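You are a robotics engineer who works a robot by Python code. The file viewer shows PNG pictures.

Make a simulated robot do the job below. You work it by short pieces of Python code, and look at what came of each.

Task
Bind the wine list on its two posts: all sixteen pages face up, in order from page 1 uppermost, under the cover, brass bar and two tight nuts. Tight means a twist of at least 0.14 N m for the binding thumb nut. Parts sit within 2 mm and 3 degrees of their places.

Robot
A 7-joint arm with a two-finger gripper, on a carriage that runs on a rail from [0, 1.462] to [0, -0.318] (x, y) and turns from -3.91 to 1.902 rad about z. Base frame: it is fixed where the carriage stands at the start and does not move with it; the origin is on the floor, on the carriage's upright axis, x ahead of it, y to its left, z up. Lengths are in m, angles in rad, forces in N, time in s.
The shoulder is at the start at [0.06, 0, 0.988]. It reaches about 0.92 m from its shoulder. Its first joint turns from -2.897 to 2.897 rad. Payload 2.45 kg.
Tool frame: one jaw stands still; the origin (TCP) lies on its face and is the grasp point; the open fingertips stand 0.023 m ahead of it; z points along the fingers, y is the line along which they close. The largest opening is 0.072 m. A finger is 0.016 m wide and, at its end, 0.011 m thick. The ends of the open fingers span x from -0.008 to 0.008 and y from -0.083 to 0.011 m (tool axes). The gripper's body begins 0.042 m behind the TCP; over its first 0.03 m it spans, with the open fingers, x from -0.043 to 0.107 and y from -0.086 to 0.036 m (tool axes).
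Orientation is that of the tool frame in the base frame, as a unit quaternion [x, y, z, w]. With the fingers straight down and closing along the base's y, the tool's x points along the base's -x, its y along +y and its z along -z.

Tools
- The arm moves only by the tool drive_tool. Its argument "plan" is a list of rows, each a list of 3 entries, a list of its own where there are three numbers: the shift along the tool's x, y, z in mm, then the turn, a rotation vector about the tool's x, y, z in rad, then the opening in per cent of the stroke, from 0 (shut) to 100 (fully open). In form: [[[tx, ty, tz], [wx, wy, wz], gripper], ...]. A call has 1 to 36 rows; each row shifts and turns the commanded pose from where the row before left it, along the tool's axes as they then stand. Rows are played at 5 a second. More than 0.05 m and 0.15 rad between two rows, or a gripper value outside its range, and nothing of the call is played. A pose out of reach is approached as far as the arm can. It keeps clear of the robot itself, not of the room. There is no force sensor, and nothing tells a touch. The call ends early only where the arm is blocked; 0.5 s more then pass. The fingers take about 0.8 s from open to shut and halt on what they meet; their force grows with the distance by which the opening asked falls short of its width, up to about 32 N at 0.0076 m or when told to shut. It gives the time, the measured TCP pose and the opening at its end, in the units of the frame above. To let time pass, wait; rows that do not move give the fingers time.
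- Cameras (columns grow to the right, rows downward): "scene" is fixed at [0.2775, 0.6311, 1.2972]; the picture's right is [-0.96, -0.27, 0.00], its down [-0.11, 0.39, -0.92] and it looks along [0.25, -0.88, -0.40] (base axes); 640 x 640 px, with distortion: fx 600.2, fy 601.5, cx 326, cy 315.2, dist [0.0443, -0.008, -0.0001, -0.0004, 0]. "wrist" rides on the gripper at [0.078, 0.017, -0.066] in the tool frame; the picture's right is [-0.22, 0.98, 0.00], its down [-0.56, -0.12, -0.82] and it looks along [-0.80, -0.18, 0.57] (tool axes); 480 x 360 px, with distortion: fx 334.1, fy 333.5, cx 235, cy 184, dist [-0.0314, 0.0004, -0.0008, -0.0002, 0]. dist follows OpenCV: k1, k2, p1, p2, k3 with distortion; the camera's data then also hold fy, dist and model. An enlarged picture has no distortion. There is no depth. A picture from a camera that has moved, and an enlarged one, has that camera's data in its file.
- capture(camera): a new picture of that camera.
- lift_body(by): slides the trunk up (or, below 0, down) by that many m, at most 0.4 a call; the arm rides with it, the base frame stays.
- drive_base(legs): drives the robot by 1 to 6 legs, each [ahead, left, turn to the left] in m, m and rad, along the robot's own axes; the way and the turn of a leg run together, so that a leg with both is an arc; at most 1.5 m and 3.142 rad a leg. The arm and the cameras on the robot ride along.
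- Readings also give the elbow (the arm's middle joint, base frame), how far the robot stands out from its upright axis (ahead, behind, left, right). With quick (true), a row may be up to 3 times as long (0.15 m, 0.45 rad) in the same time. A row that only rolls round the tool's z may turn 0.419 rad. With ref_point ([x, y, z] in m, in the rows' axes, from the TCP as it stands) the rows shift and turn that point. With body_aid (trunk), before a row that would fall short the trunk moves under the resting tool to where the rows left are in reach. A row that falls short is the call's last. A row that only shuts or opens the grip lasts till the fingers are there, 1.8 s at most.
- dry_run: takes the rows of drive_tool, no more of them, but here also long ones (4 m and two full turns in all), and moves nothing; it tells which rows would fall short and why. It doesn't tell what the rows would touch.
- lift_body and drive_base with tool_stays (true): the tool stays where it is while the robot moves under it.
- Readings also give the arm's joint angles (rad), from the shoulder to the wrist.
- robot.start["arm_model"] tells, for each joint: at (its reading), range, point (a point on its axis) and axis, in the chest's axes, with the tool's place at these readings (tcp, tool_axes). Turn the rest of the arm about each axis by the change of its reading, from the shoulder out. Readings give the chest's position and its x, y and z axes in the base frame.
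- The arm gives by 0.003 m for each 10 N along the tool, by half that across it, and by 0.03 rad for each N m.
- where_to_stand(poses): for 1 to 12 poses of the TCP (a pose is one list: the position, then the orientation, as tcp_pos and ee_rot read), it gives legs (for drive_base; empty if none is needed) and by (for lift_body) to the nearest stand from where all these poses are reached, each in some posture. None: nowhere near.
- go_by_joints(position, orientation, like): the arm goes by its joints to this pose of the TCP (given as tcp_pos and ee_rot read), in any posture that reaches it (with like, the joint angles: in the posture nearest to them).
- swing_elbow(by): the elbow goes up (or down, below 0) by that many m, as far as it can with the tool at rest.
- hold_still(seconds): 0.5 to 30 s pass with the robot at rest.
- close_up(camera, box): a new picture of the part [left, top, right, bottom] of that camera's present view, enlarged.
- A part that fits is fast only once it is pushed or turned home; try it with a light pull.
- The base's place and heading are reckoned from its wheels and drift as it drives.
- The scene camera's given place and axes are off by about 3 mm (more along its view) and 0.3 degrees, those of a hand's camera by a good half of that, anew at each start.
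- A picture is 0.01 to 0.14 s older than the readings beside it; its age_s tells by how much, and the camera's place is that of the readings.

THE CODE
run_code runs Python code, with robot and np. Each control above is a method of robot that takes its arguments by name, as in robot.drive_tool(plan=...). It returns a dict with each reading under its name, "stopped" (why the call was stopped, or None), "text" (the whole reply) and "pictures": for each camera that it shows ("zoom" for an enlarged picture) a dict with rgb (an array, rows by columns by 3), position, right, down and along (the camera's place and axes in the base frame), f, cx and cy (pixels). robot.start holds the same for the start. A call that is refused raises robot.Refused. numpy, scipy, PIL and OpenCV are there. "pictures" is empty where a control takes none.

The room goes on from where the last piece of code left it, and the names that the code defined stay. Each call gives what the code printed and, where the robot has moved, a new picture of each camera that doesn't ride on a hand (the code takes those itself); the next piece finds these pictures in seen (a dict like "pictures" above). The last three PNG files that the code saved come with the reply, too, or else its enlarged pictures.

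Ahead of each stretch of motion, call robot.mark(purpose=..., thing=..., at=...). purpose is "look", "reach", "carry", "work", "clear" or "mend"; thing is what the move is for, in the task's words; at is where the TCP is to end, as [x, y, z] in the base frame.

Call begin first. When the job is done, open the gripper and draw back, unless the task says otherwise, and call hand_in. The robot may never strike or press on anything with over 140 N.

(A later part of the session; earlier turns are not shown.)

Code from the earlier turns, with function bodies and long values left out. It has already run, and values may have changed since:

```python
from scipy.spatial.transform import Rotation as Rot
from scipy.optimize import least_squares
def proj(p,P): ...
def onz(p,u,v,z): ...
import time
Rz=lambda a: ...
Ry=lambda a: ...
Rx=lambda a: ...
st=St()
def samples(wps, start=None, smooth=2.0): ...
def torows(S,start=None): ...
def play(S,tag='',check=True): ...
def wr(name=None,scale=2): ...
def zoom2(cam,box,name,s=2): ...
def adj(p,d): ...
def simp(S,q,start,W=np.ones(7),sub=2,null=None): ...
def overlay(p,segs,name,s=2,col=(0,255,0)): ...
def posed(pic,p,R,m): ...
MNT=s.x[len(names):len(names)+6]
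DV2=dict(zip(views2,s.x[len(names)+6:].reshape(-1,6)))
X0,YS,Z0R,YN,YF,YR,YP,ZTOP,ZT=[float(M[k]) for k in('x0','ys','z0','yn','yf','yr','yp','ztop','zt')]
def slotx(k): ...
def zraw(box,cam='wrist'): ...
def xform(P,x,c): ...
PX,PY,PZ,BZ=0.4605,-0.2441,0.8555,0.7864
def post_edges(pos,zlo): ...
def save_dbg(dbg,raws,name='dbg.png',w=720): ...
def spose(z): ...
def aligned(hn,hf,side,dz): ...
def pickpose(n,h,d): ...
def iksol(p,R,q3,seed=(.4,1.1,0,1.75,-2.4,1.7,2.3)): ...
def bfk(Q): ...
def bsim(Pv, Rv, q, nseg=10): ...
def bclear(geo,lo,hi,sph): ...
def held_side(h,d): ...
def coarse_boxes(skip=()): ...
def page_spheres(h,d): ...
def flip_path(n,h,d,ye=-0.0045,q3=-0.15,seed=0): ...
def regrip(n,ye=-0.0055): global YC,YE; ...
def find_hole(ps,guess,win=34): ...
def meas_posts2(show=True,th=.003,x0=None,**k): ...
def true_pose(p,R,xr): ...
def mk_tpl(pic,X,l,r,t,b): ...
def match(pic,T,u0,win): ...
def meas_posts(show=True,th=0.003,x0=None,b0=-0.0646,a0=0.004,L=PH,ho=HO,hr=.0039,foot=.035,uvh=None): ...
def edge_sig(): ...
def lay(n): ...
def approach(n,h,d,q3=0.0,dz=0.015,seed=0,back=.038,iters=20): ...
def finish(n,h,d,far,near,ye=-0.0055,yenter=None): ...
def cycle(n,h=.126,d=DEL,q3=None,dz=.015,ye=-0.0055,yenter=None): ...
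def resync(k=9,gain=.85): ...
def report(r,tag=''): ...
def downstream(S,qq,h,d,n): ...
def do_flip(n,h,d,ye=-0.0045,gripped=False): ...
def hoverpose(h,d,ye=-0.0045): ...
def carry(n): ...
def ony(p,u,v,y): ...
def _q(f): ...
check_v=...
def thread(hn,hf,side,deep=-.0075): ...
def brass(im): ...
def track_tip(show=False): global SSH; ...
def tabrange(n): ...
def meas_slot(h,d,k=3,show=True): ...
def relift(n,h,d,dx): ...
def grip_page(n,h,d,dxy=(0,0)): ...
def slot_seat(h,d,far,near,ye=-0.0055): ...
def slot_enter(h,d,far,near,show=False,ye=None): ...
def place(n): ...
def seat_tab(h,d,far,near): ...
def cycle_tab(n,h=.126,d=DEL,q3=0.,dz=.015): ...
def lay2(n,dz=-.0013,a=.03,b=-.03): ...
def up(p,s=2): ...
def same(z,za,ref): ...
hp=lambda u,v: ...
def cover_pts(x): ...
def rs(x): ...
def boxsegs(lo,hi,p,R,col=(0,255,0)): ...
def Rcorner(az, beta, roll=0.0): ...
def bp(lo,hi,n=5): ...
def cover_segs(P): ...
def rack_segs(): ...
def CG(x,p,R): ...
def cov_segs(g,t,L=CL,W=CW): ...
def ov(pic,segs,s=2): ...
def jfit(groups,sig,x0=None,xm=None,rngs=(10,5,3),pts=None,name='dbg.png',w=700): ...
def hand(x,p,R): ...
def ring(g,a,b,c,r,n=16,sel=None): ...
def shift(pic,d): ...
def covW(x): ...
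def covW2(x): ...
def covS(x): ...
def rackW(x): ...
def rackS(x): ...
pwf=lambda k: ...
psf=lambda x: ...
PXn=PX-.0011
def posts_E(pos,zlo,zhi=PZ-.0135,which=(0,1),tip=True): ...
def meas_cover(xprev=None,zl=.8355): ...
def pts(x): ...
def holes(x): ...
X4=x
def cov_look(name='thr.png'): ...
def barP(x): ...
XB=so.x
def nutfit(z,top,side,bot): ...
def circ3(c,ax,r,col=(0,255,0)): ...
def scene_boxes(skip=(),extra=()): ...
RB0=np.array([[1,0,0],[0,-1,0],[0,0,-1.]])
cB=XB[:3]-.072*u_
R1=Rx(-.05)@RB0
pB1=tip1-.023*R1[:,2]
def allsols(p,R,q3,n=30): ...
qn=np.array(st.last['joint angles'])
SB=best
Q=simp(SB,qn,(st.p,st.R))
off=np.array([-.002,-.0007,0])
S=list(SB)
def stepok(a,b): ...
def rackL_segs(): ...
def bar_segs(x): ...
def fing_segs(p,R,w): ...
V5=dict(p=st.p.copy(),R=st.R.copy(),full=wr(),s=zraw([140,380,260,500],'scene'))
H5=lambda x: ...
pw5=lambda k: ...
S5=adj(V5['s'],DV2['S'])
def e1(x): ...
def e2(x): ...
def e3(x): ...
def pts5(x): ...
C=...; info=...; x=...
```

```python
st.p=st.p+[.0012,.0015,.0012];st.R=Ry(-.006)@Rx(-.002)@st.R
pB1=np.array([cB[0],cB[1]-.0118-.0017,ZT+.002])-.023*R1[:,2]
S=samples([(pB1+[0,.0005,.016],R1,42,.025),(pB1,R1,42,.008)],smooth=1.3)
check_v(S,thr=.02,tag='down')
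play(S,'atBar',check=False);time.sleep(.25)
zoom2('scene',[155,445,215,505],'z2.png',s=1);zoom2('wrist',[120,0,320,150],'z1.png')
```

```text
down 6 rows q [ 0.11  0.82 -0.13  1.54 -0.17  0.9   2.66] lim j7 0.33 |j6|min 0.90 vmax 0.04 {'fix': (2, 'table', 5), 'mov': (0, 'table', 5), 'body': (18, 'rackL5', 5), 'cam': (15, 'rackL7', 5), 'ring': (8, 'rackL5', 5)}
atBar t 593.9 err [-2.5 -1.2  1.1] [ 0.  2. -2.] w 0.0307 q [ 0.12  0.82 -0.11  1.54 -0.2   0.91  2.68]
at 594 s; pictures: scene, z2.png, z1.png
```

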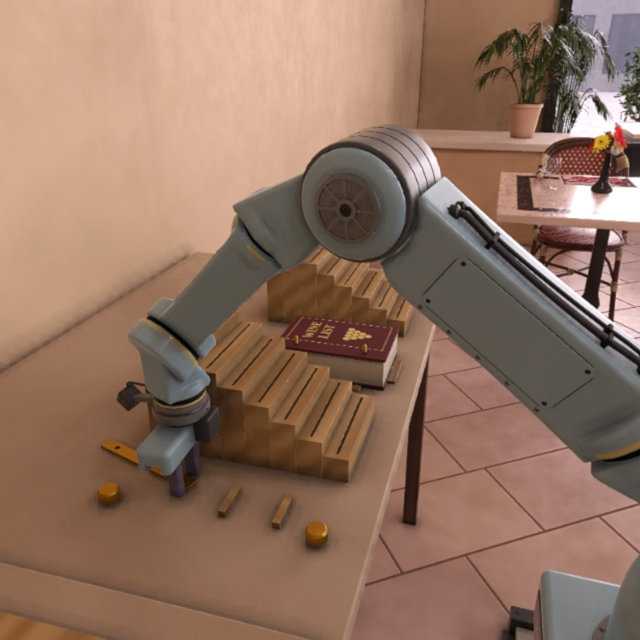

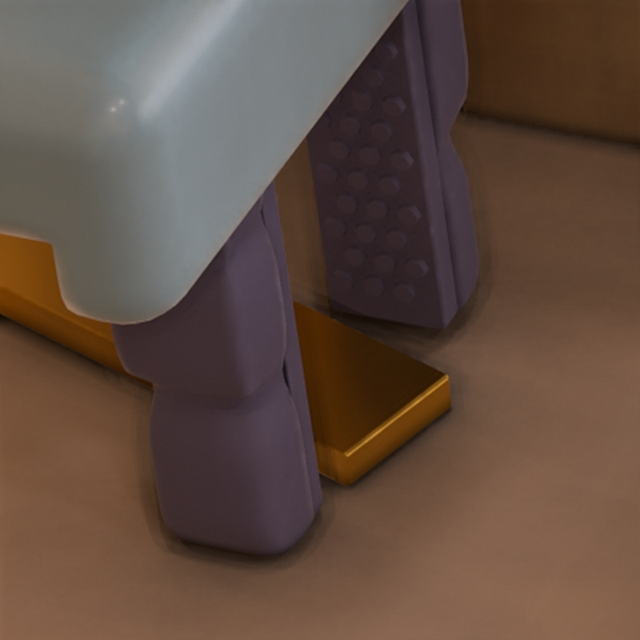

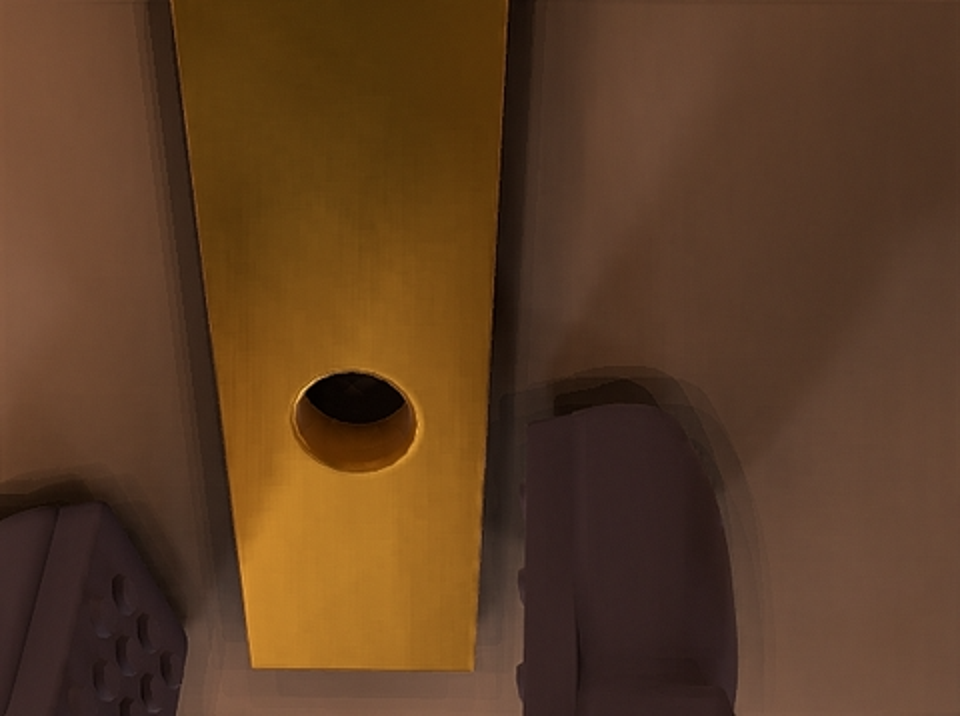

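```python
zs6=adj(zoom2('scene',[155,445,215,505],'z2.png',s=1),DV2['S']);zw6=zoom2('wrist',[120,0,320,150],'z1.png');p6,R6=st.p.copy(),st.R.copy()
def lined(pic,A,B,u):
    a,b=proj(pic,np.array([A,B]));t=(b-a)/np.linalg.norm(b-a);return (np.array(u)-a)@[-t[1],t[0]]
def rs(x):
    p,R=hand(x,p6,R6);pf=posed(zw6,p,R,MNT);xb=XB.copy();xb[[0,1,3,5,6]]+=x[6:11];P=barP(xb);m=lambda a,b:(P[a]*3+P[b])/4
    o=[proj(pf,P['t00'])[0]-(251,667),proj(pf,P['t01'])[0]-(474,670),proj(pf,P['h0'])[0]-(355,420),[lined(pf,P['t00'],m('t00','t10'),(171,0)),lined(pf,P['t01'],m('t01','t11'),(510,0))],
       proj(zs6,p+R@[.0078,0,.023])[0]-(331,305),proj(zs6,p+R@[-.0078,0,.023])[0]-(442,329),proj(zs6,P['t00'])[0]-(346,454),proj(zs6,P['t01'])[0]-(448,376),proj(zs6,P['b00'])[0]-(349,486),proj(zs6,P['b01'])[0]-(451,407)]
    return np.r_[np.concatenate(o)/1.5,x/np.array([.002]*3+[.004]*3+[.001,.001,.005,.0003,.0005])]
so=least_squares(rs,np.zeros(11),x_scale=1e-3);print((so.x*1000).round(2),so.fun.round(1))
p,R=hand(so.x,p6,R6);print('fixed tip z over table',(p+R@[0,0,.023])[2]-ZT,'moving',(p+R@[0,-.0305,.023])[2]-ZT)
```

```text
[-1.1   0.34  1.21 -2.64  3.95 -3.96 -0.67 -0.4  -9.66  0.12  0.59] [-1.2 -0.1 -1.   0.  -0.8 -1.7 -0.9  1.5 -3.7  2.6 -2.2  1.3  0.  -0.7  2.5 -2.1  0.4 -0.   2.7 -1.  -0.5  0.2  0.6 -0.7  1.  -1.  -0.7 -0.4 -1.9  0.4  1.2]
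fixed tip z over table 0.0032152545796696463 moving 0.001610193583335362
at 594 s; pictures: z2.png, z1.png
```

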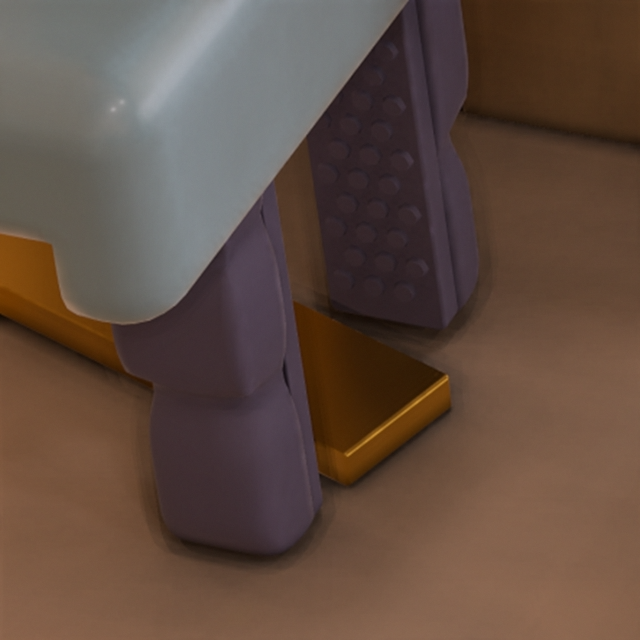

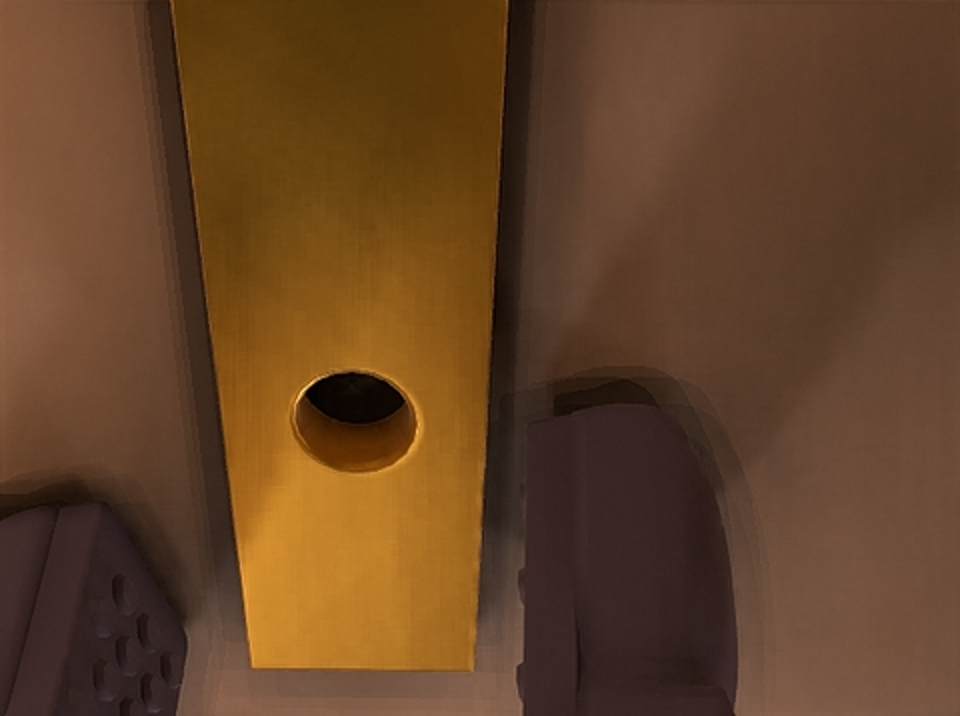

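```python
p1=st.p+[0,.0005,-.0014]
r=play([(p1,st.R,38),(p1,st.R,0)],'gripBar',check=False);time.sleep(.2)
zoom2('scene',[95,410,215,530],'z2.png',s=1);zw7=zoom2('wrist',[120,0,320,150],'z1.png')
```

```text
gripBar t 594.5 err [-3.1 -1.9 -0.1] [ 2.  4. -2.] w 0.0174 q [ 0.12  0.82 -0.11  1.54 -0.19  0.9   2.68]
at 595 s; pictures: scene, z2.png, z1.png
```

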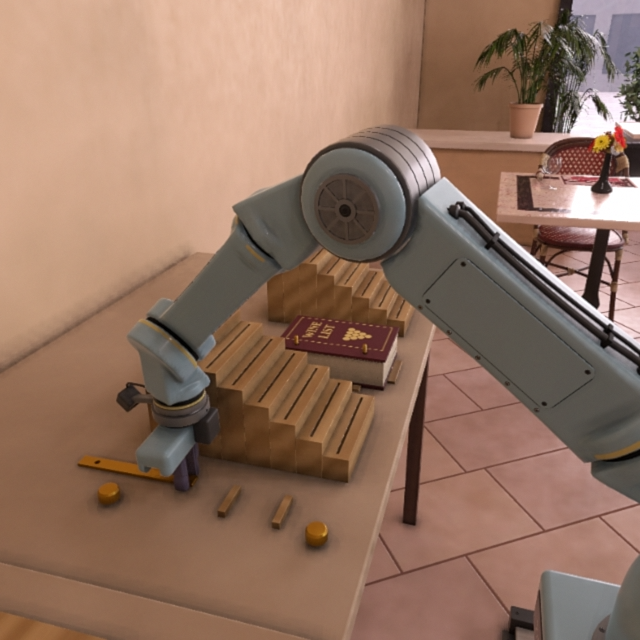

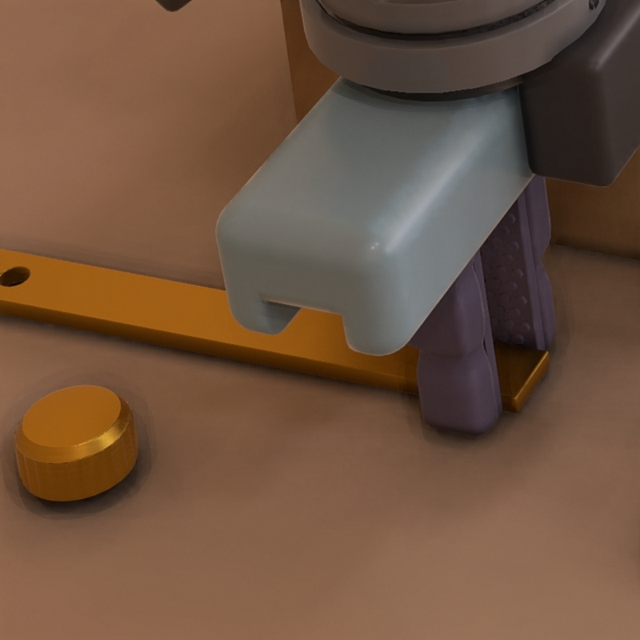

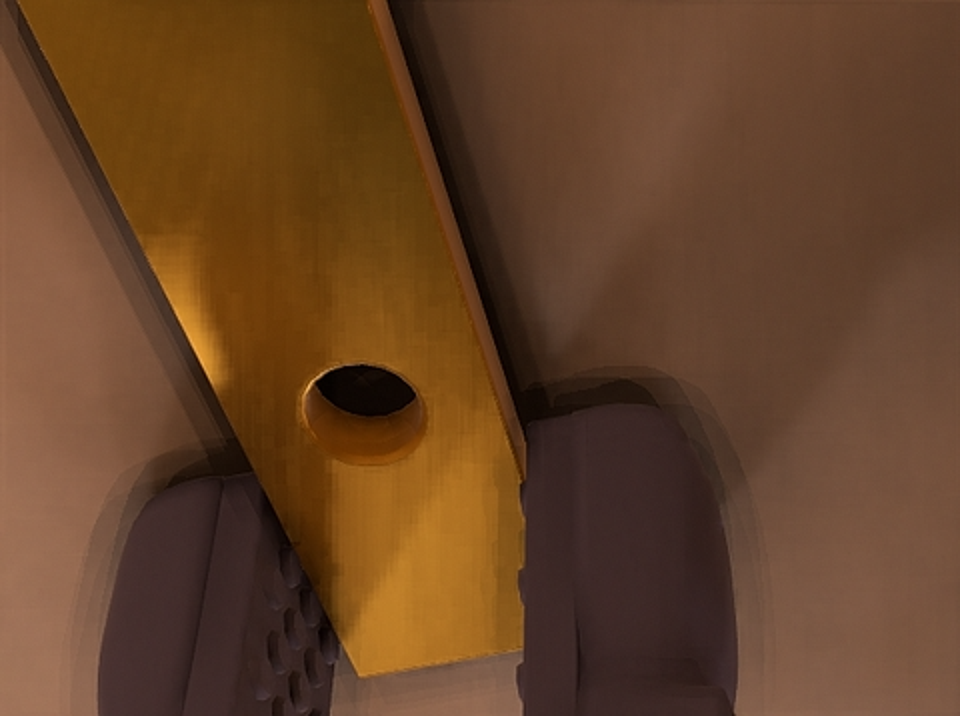

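```python
p0=st.p.copy();tip0=p0+.023*st.R[:,2]
tip1=tip0+[-.024,.014,-.0003];p1=tip1-.023*RB0[:,2]
robot.mark(purpose='work',thing='brass bar',at=[float(a) for a in p1])
S=samples([(p1,RB0,0,.012)],smooth=1.0);check_v(S,thr=.015,tag='draw')
play(S,'drawBar',check=False);time.sleep(.2)
zb2=zoom2('scene',[80,430,230,520],'z2.png',s=2);zw7=zoom2('wrist',[120,0,320,150],'z1.png')
```

```text
draw 4 rows q [ 0.14  0.77 -0.07  1.65 -0.14  0.84  2.67] lim j7 0.32 |j6|min 0.84 vmax 0.04 {'fix': (0, 'table', 3), 'mov': (0, 'table', 0), 'ring': (10, 'rackL5', 0)}
drawBar t 595.7 err [-2.1 -1.7  0.8] [-4.  2. -2.] w 0.0174 q [ 0.13  0.77 -0.08  1.65 -0.14  0.85  2.67]
at 596 s; pictures: scene, z2.png, z1.png
```

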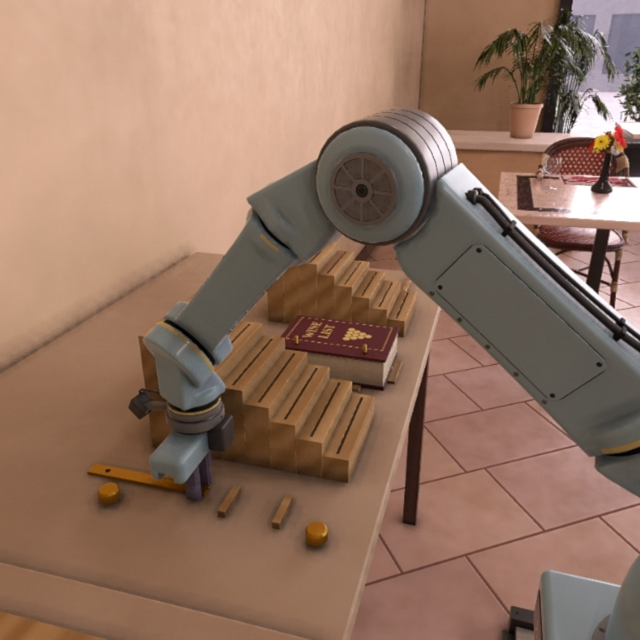

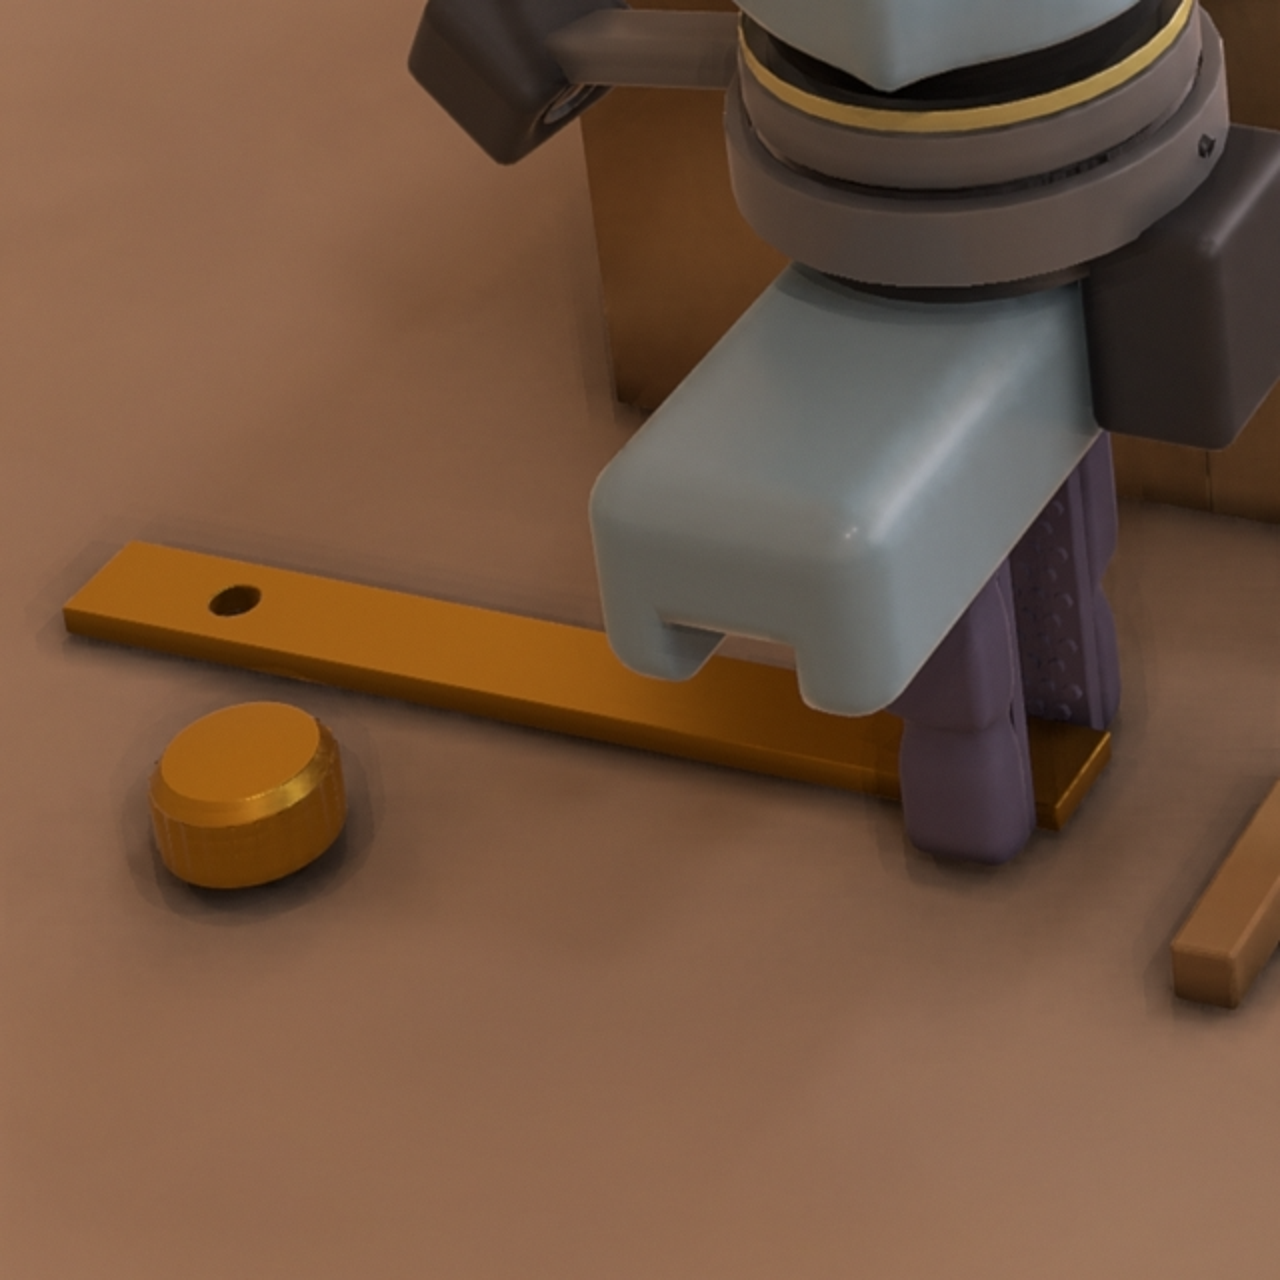

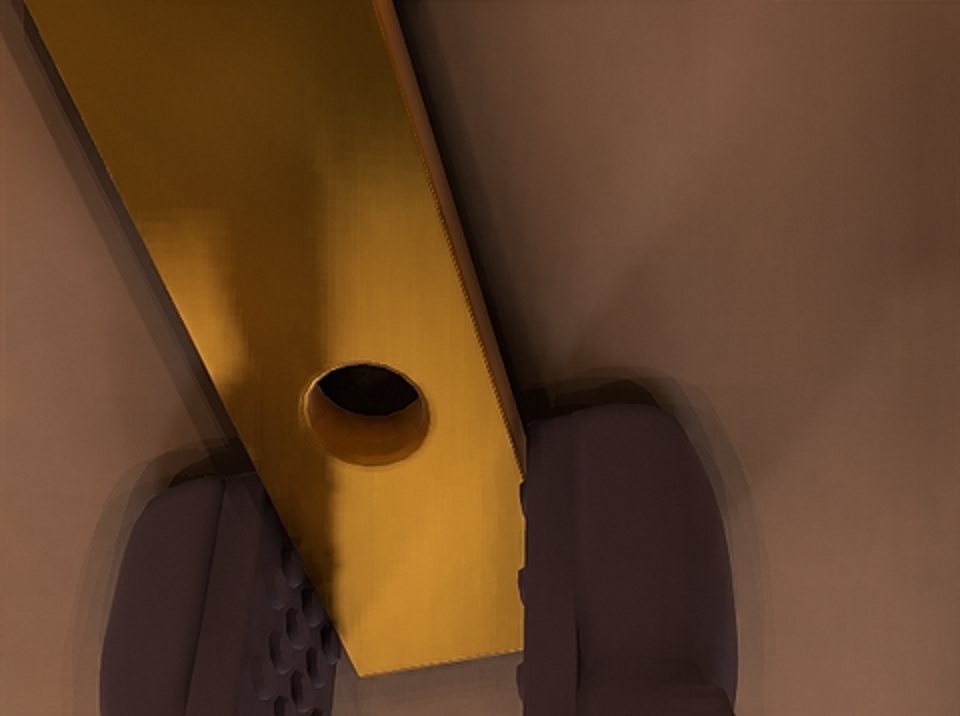

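```python
p6,R6=st.p.copy(),st.R.copy();zs7=adj(zb2,DV2['S']);XB[5:7]=[.018,.005]
def rs(x):
    p,R=hand(x,p6,R6);pf=posed(zw7,p,R,MNT);xb=XB.copy();xb[[0,1,3]]=x[6:9];P=barP(xb);m=lambda a,b:(P[a]*3+P[b])/4
    o=[proj(pf,P['t00'])[0]-(359,677),proj(pf,P['h0'])[0]-(365,412),[lined(pf,P['t00'],m('t00','t10'),(25,0)),lined(pf,P['t01'],m('t01','t11'),(375,0)),lined(pf,P['t00'],P['t01'],(523,651))],
       proj(zs7,p+R@[-.0078,-.018,.023])[0]*0,proj(zs7,P['t10'])[0]-(64,606),proj(zs7,P['t11'])[0]-(133,541),proj(zs7,P['h1'])[0]-(234,600),proj(zs7,P['t01'])[0]-(1110,733),proj(zs7,P['b00'])[0]-(1058,829)]
    return np.r_[np.concatenate(o)/1.5,(x[:6]-[-.001,0,.001,0,.003,-.003])/np.array([.002]*3+[.004]*3),((p+R@[0,0,.021])[1]-(P['t01']+Rz(x[8])@[.012,0,0])[1])/.0002]
so=least_squares(rs,np.r_[np.zeros(6),.675,.083,0],x_scale=1e-3);print((so.x*1000).round(2),so.fun.round(1))
p,R=hand(so.x,p6,R6);print('tip z over table',(p+R@[0,0,.023])[2]-ZT,'dx to centre',so.x[6]-p[0]);X7=so.x
```

```text
[ -0.15  -0.08   1.67  -0.45   0.48  -0.51 676.3   83.38   2.58] [-0.8 -0.3  0.6  0.6 -0.1  0.8  0.6  0.   0.  -1.4  0.6 -0.6 -2.1  0.9 -0.4  0.2 -2.   0.9  3.3  0.4 -0.   0.3 -0.1 -0.6  0.6  1.8]
tip z over table 0.001974636229080118 dx to centre 0.07283803333816263
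at 596 s; pictures: none, as the robot has not moved
```

```python
p0=st.p.copy();p2=p0+[.073,-.0003,-.0012]
robot.mark(purpose='reach',thing='brass bar',at=[float(a) for a in p2])
S=[(p0+[0,-.0005,0],st.R,35)]+samples([(p0+[.012,-.0025,.002],None,35,.02),(p0+[.066,-.0022,.001],None,35,.03),(p2,None,33,.008)],start=(p0+[0,-.0005,0],st.R,35),smooth=1.0)
check_v(S,thr=.02,tag='slide')
r=play(S+[(S[-1][0],S[-1][1],0)],'gripBar2',check=False)
assert .016<r['gripper_width']<.019
time.sleep(.15)
zoom2('scene',[80,420,230,520],'z2.png',s=2);zoom2('wrist',[120,0,320,150],'z1.png')
```

```text
slide 6 rows q [ 0.12  0.92 -0.09  1.31 -0.2   1.06  2.63] lim j7 0.34 |j6|min 0.84 vmax 0.12 {'fix': (-1, 'table', 5), 'mov': (-1, 'table', 5), 'cam': (20, 'rackL7', 0), 'ring': (8, 'rackL7', 4), 'fore': (10, 'rackL7', 4), 'wrist': (9, 'rackL7', 4)}
gripBar2 t 597.9 err [-4.3 -2.6  1. ] [ 2. -2. -4.] w 0.0174 q [ 0.11  0.92 -0.1   1.32 -0.18  1.06  2.62]
at 598 s; pictures: scene, z2.png, z1.png
```

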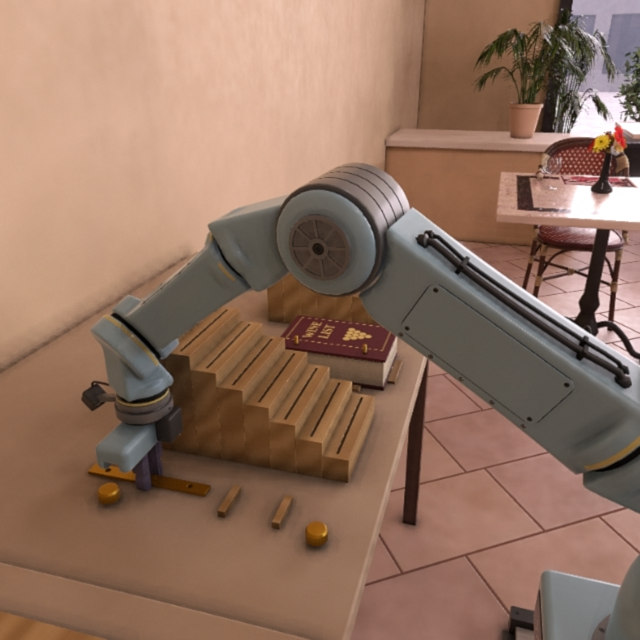

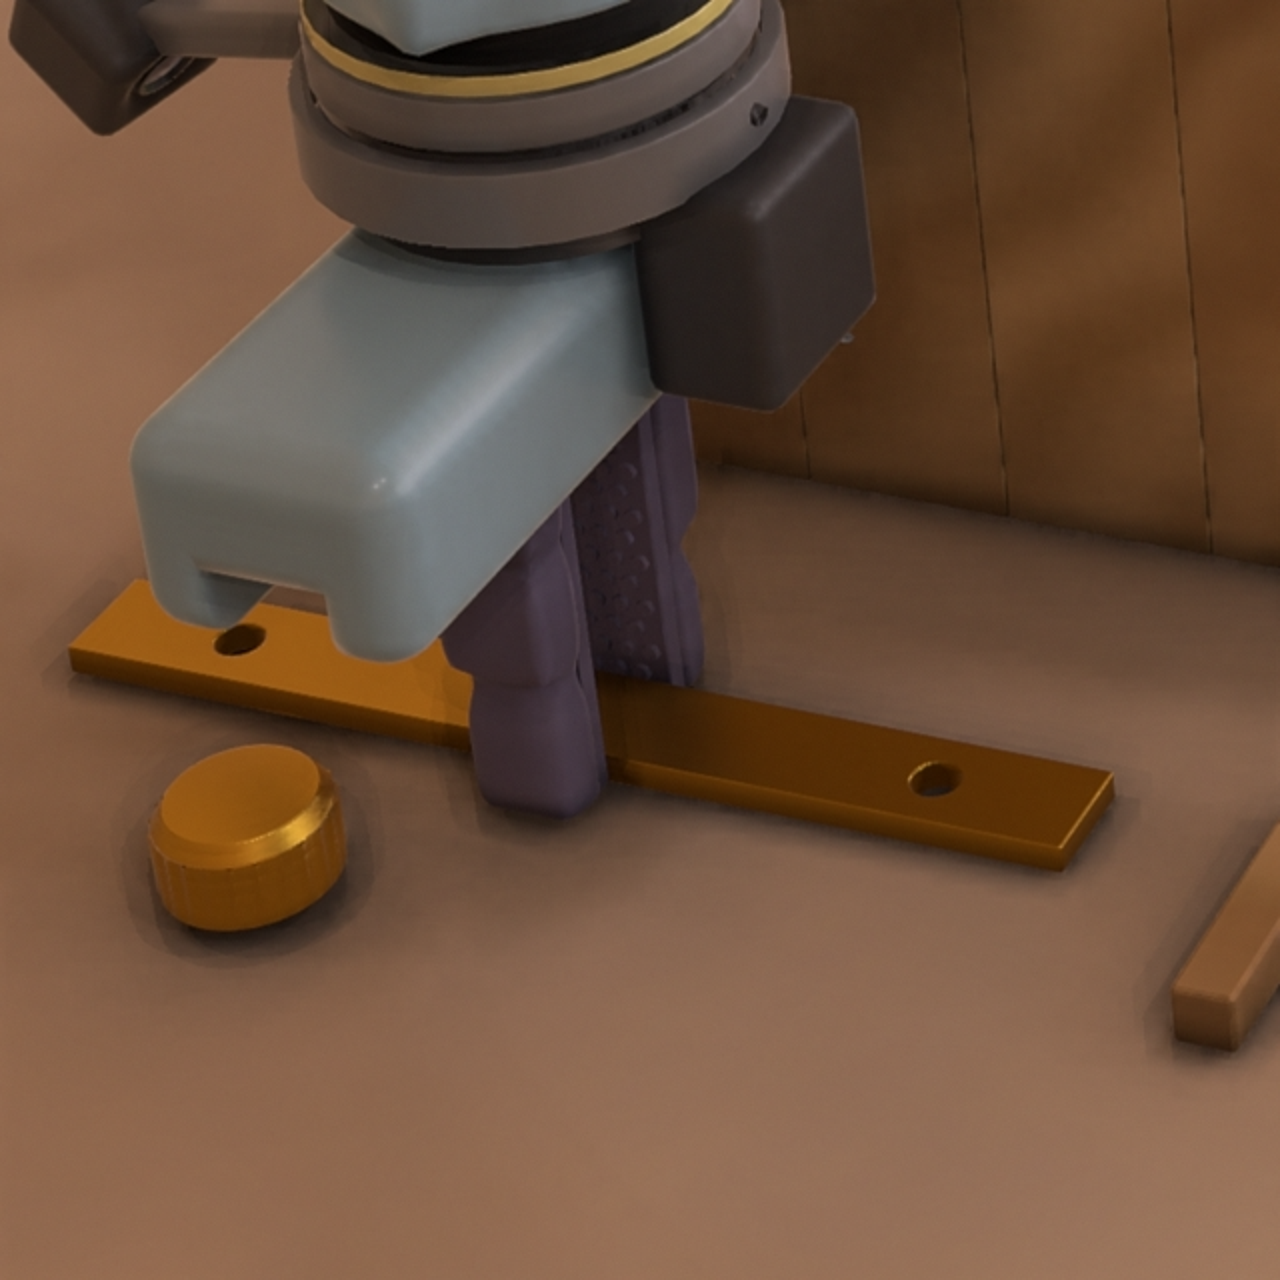

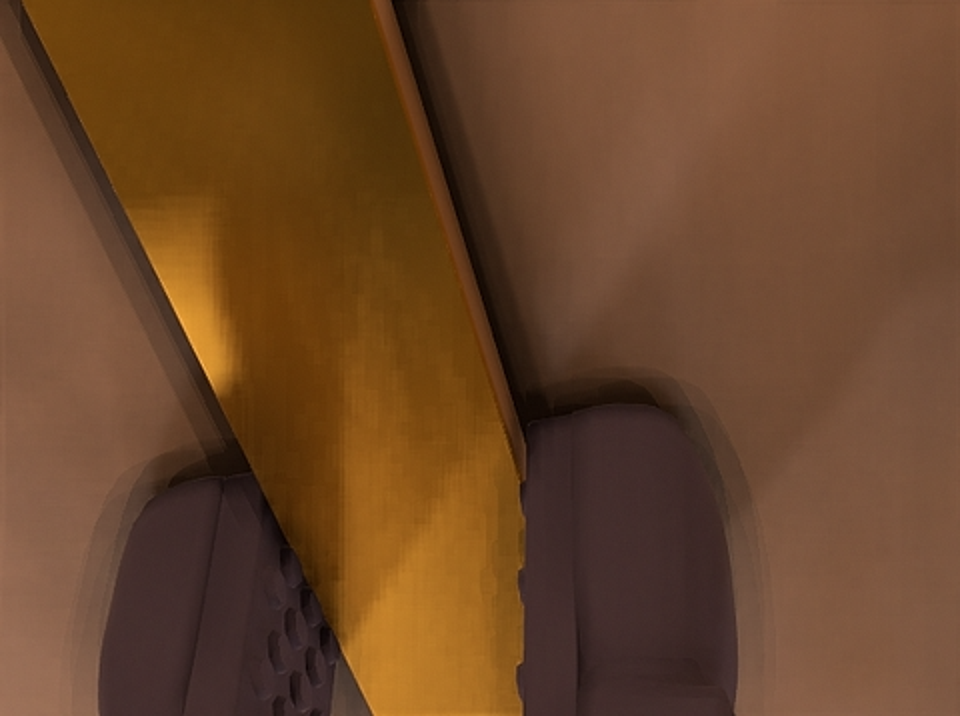

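```python
HELD_B=np.array([[a,b,c] for a in np.linspace(-.086,.086,30) for b in(0,-.018) for c in(.0197,.0247)])
pHB=np.array([PXn+.06,PY-.009,PZ+.012+.0247])
p0=st.p.copy()
S=samples([(p0+[-.005,.008,.03],RB0,0,.018),([.615,.085,.93],RB0),([.535,.03,.995],RB0),([.522,-.15,.985],RB0),(pHB+[0,0,.025],RB0,0,.035),(pHB,RB0,0,.012)])
qq=check_v(S[1:],q=simp(S[:1],st.last['joint angles'],(st.p,st.R))[-1],start=S[0],held=HELD_B,thr=.03,tag='carry')
assert min(v[0] for v in st.worst.values())>.006 and st.margin>.1
robot.mark(purpose='carry',thing='brass bar',at=[float(pHB[0]),float(pHB[1]),float(st.stack+.0247)])
play(S,'hoverBar');time.sleep(.3)
wr('w.png');zoom2('scene',[270,290,410,400],'z2.png',s=2)
```

```text
carry 18 rows q [ 0.67  0.83 -0.16  1.22 -0.23  1.3   1.94] lim j7 0.38 |j6|min 1.09 vmax 0.09 {'fix': (16, 'table', 0), 'mov': (16, 'table', 0), 'ring': (18, 'rackL7', 0), 'held': (13, 'post0', 17), 'fore': (23, 'rackL7', 0), 'wrist': (22, 'rackL7', 0)}
hoverBar t 602.2 err [-1.2 -2.   0.4] [ 2. -2. -4.] w 0.0174 q [ 0.67  0.83 -0.16  1.22 -0.23  1.31  1.93]
at 602 s; pictures: scene, w.png, z2.png
```

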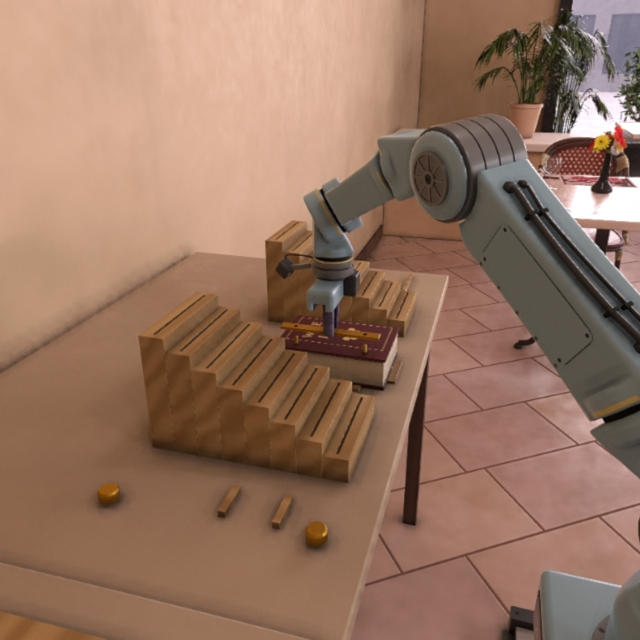

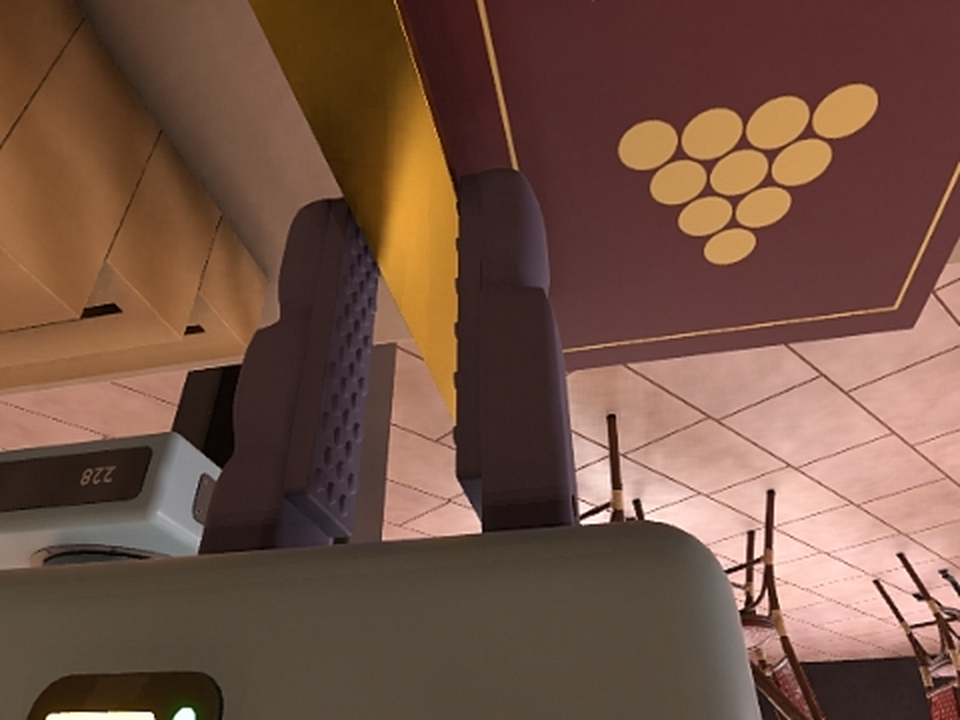

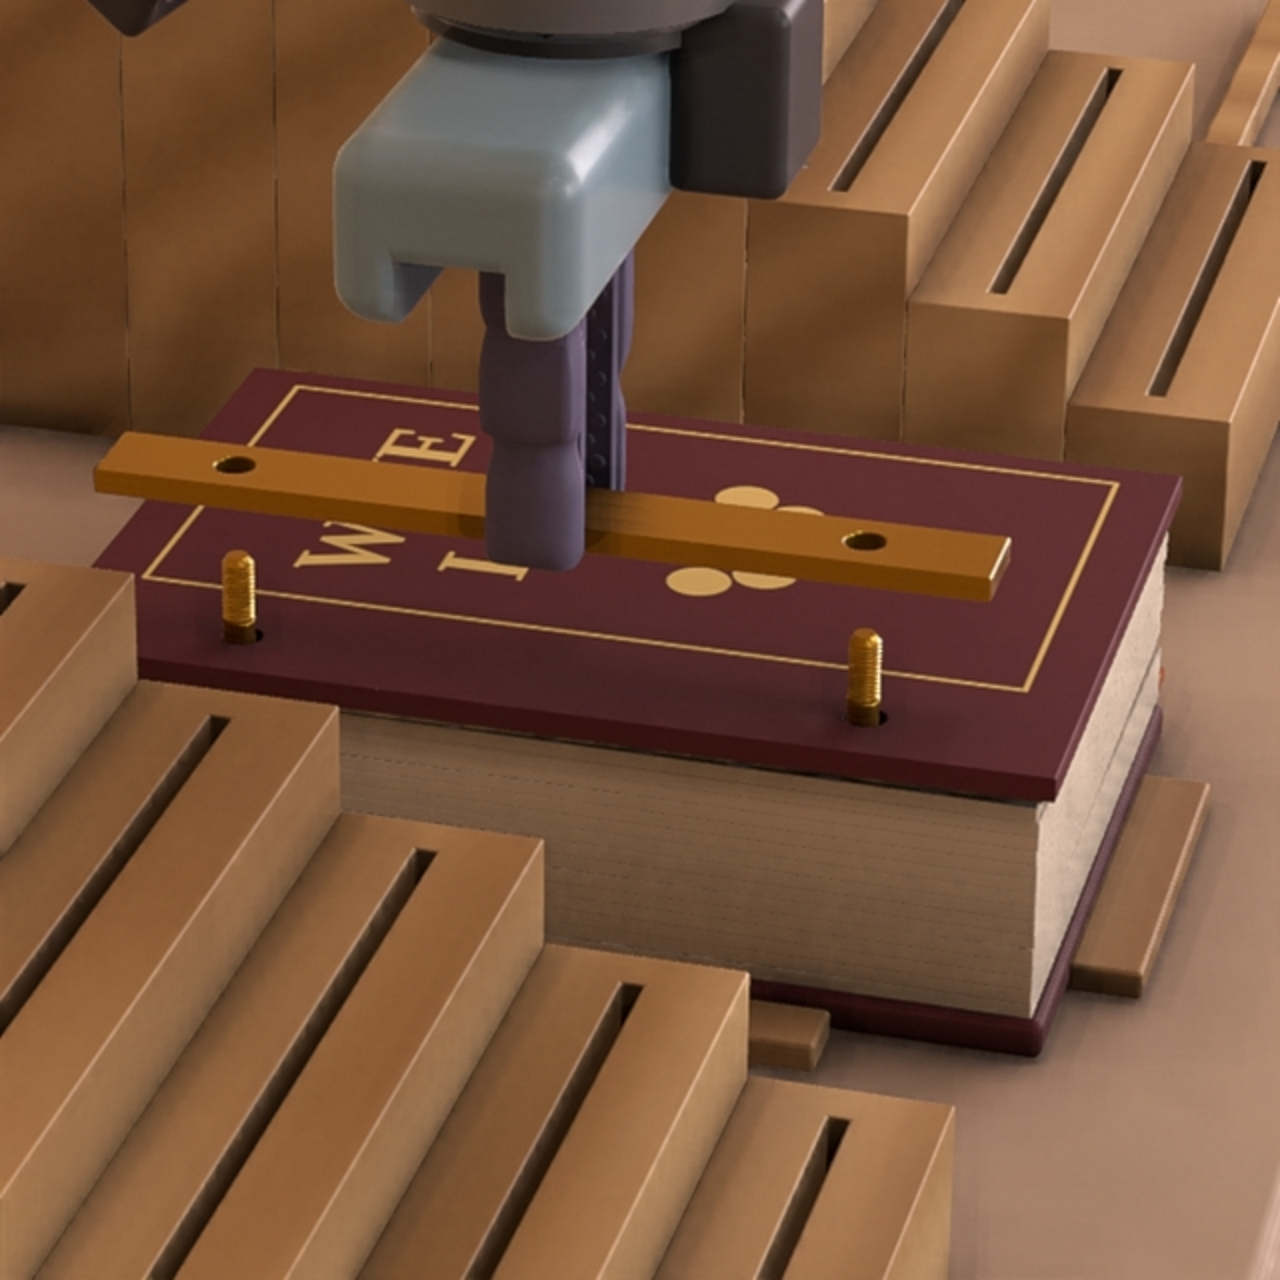

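```python
zc8=adj(zoom2('scene',[270,290,410,400],'z2.png',s=2),DV2['S']);zc8=shift(zc8,X4[17:20]);ZC=st.stack
fr=[onz(zc8,u,v,ZC) for u,v in((1028,689),(1118,484),(297,387),(145,577),(1056,778),(1182,478),(254,368))];print(np.round(np.array(fr)[:,:2]-[PXn,PY],4))
def ridge(pic,A,B,n,hw):
    A,B=np.array(A),np.array(B);d=(B-A)/np.linalg.norm(B-A);s=np.cross(d,[0,0,1.]);E=[]
    for sg in(1,-1):
        a,b=A+sg*hw*s,B+sg*hw*s;U=proj(pic,np.array([a,b,A]));T=U[1]-U[0];N=np.array([-T[1],T[0]])
        E.append((a,b,n,1 if (U[2]-U[0])@N>0 else -1))
    return E
def scene_fn(raw,i0=6):
    S_=adj(raw,DV2['S'])
    def f(x):
        q=shift(S_,x[i0:i0+3]);Rr=Rz(x[i0+3]);c=np.array([PXn,PY,PZ]);q['position']=Rr@(q['position']-c)+c
        for kk in('right','down','along'):q[kk]=Rr@q[kk]
        return q
    return f
# x: 0-5 hand, 6-9 scene, 10-12 cover dx dy yaw, 13 cover z, 14-17 frame b1 b2 a1 a2, 18 half width, 19-24 bar in hand, 25 hole r
def CV(x): return lambda a,b:np.array([PXn+x[10],PY+x[11],ZC+x[13]])+Rz(x[12])@np.array([a,b,0])
def BG(x,p,R): return lambda a,b,c:xform(np.array([a,-.009-b,.0247-c]),x[19:25],np.array([0,-.009,.022]))@R.T+p
V8=dict(p=st.p.copy(),R=st.R.copy(),w1=zraw([115,0,275,120]),w2=zraw([280,75,480,225]),w3=zraw([170,110,260,220]),s1=zraw([340,312,393,365],'scene'),s2=zraw([272,305,325,358],'scene'),s3=zraw([270,290,410,400],'scene'))
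H8=lambda x:hand(x,V8['p'],V8['R']);pw8=lambda k:(lambda x:posed(V8[k],*H8(x),MNT));ps8={k:scene_fn(V8[k]) for k in('s1','s2','s3')}
def w1E(x):
    g=BG(x,*H8(x));c=CV(x);return [(g(.032,.009,.005),g(.014,.009,.005),10,0),(g(.034,-.009,0),g(.014,-.009,0),10,0)]+ridge(pw8('w1')(x),c(.076,x[14]),c(.052,x[14]),10,x[18])
def w2E(x):
    c=CV(x);pic=pw8('w2')(x);return ridge(pic,c(x[16],-.02),c(x[16],-.108),14,x[18])+ridge(pic,c(-.02,x[15]),c(.012,x[15]),8,x[18])+[(c(-.038,-.02),c(-.038,-.115),14,0),(c(-.034,-.1216),c(-.005,-.1216),6,0)]
def w3E(x):
    g=BG(x,*H8(x));return [(g(-.014,.009,.005),g(-.05,.009,.005),10,0)]
def sE(i,k):
    def f(x):
        g=BG(x,*H8(x));c=CV(x);a=-.06+.12*i;pic=ps8[k](x);sg=1-2*i
        return ring(g,a,0,.005,x[25],sel=lambda u:np.cos(u)<.8)+[(g(a-.02,.009,0),g(a+.02,.009,0),10,0),(g(a-.02,-.009,.005),g(a+.02,-.009,.005),10,0)]+ridge(pic,c(.12*i+.008*sg,x[14]),c(.12*i+.032*sg,x[14]),8,x[18])+posts_E(np.array(V8[k]['position']),.8405,PZ-.0132,which=(i,))
    return f
def s3E(x):
    c=CV(x);pic=ps8['s3'](x)
    return ridge(pic,c(x[16],-.02),c(x[16],-.105),12,x[18])+ridge(pic,c(-.02,x[15]),c(.06,x[15]),12,x[18])+[(c(-.034,-.1216),c(.06,-.1216),12,0),(c(.158,-.08),c(.158,-.118),6,0),(c(-.03,.0139)-[0,0,.005],c(.08,.0139)-[0,0,.005],12,0)]
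full8=wr()
def pts8(x):
    g=BG(x,*H8(x));c=CV(x);s=scene_fn(zraw8)(x);pf=posed(full8,*H8(x),MNT)
    return np.r_[proj(s,g(-.06,0,.005))[0]-(865,541),proj(s,g(.06,0,.005))[0]-(235,465),proj(s,[PXn,PY,PZ])[0]-(866,633),proj(s,[PXn+.12,PY,PZ])[0]-(237,554),proj(s,c(x[16],x[14]))[0]-(1028,689),proj(s,c(x[16],x[15]))[0]-(1118,484),proj(s,c(x[17],x[15]))[0]-(297,387),
      (proj(pf,c(x[16],x[15]))[0]-hp(896,308))*2,(proj(pf,c(-.038,-.1216))[0]-hp(912,328))*2,2*lined(pf,c(.07,x[14]),c(.05,x[14]),hp(481,5))]/2.5
zraw8=zoom2('scene',[270,290,410,400],'z2.png',s=2)
xm=np.zeros(26);xm[6:10]=X4[17:21];xm[14:19]=[fr[0][1]-PY,fr[1][1]-PY,fr[0][0]-PXn,fr[2][0]-PXn,.0005];xm[25]=.0038
sig=np.r_[[.002]*3,[.004]*3,[.0007]*3,.003,.001,.001,.008,.0003,[.002]*4,.0002,.003,.0003,.001,.01,.01,.006,.0002]
G=[(V8['w1'],pw8('w1'),w1E,.7,1),(V8['w2'],pw8('w2'),w2E,.7,.7),(V8['w3'],pw8('w3'),w3E,.7,1),(V8['s1'],ps8['s1'],sE(0,'s1'),.7,.8),(V8['s2'],ps8['s2'],sE(1,'s2'),.7,.8),(V8['s3'],ps8['s3'],s3E,.7,.4)]
x,C8,info=jfit(G,sig,None,xm,rngs=(9,4,3),pts=pts8,w=560)
print((x*1000).round(2));print((np.sqrt(np.diag(C8))*1000).round(2));print(info);X8=x
def bh(x):
    g=BG(x,*H8(x));return np.r_[g(-.06,0,0)-[PXn,PY,PZ],g(.06,0,0)-[PXn+.12,PY,PZ]]
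J=np.array([(bh(x+1e-6*e)-bh(x))/1e-6 for e in np.eye(len(x))]).T
print((bh(x)*1000).round(2),(np.sqrt(np.diag(J@C8@J.T))*1000).round(2))
import os;os.remove('z2.png')
```

```text
[[-0.0273 -0.018 ]
 [-0.0274 -0.1125]
 [ 0.145  -0.1125]
 [ 0.145  -0.0175]
 [-0.0388  0.0154]
 [-0.0392 -0.1189]
 [ 0.1566 -0.1194]]
[   0.07   -1.47    0.35    4.88   -2.1    -5.35    0.23   -1.93   -1.01   -3.41    0.24    0.98   -4.49   -0.26  -18.38 -113.91  -26.86  145.12    0.55
    0.75    0.3    -0.24   15.24   -3.75   -0.79    4.01]
[0.5  0.44 0.25 1.31 2.59 1.79 0.1  0.38 0.18 1.17 0.17 0.48 1.4  0.22 0.14 0.08 0.12 0.55 0.02 0.47 0.05 0.13 2.56 1.98 0.92 0.06]
{(0, 0): (10, 0.1, 0.1), (0, 1): (10, -0.1, 0.1), (0, 2): (10, 0.2, 0.1), (0, 3): (10, -0.3, 0.1), (1, 0): (13, -0.0, 0.1), (1, 1): (13, -0.0, 0.1), (1, 2): (8, 0.1, 0.3), (1, 3): (8, -0.1, 0.3), (1, 4): (13, -0.0, 0.1), (1, 5): (6, -0.1, 0.2), (2, 0): (10, -0.0, 0.4), (3, 13): (10, -0.3, 0.1), (3, 14): (10, -0.1, 0.2), (3, 15): (8, -0.2, 0.0), (3, 16): (8, 0.2, 0.0), (3, 17): (8, -0.7, 0.2), (3, 18): (6, 0.3, 0.3), (3, 19): (3, -0.0, 0.0), (4, 13): (10, -0.2, 0.1), (4, 14): (10, -0.1, 0.1), (4, 15): (8, -0.2, 0.0), (4, 16): (8, 0.2, 0.0), (4, 17): (8, -0.2, 0.3), (4, 18): (8, 0.7, 0.3), (4, 19): (3, 0.2, 0.3), (5, 0): (12, -0.2, 0.0), (5, 1): (12, 0.3, 0.0), (5, 2): (12, -0.6, 0.0), (5, 3): (12, 0.7, 0.0), (5, 4): (12, 0.2, 0.2), (5, 6): (10, 0.2, 0.5)}
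[ 0.91 -1.35 12.73  0.91 -1.89 12.54] [0.15 0.48 0.23 0.15 0.44 0.21]
at 602 s; pictures: dbg.png
```

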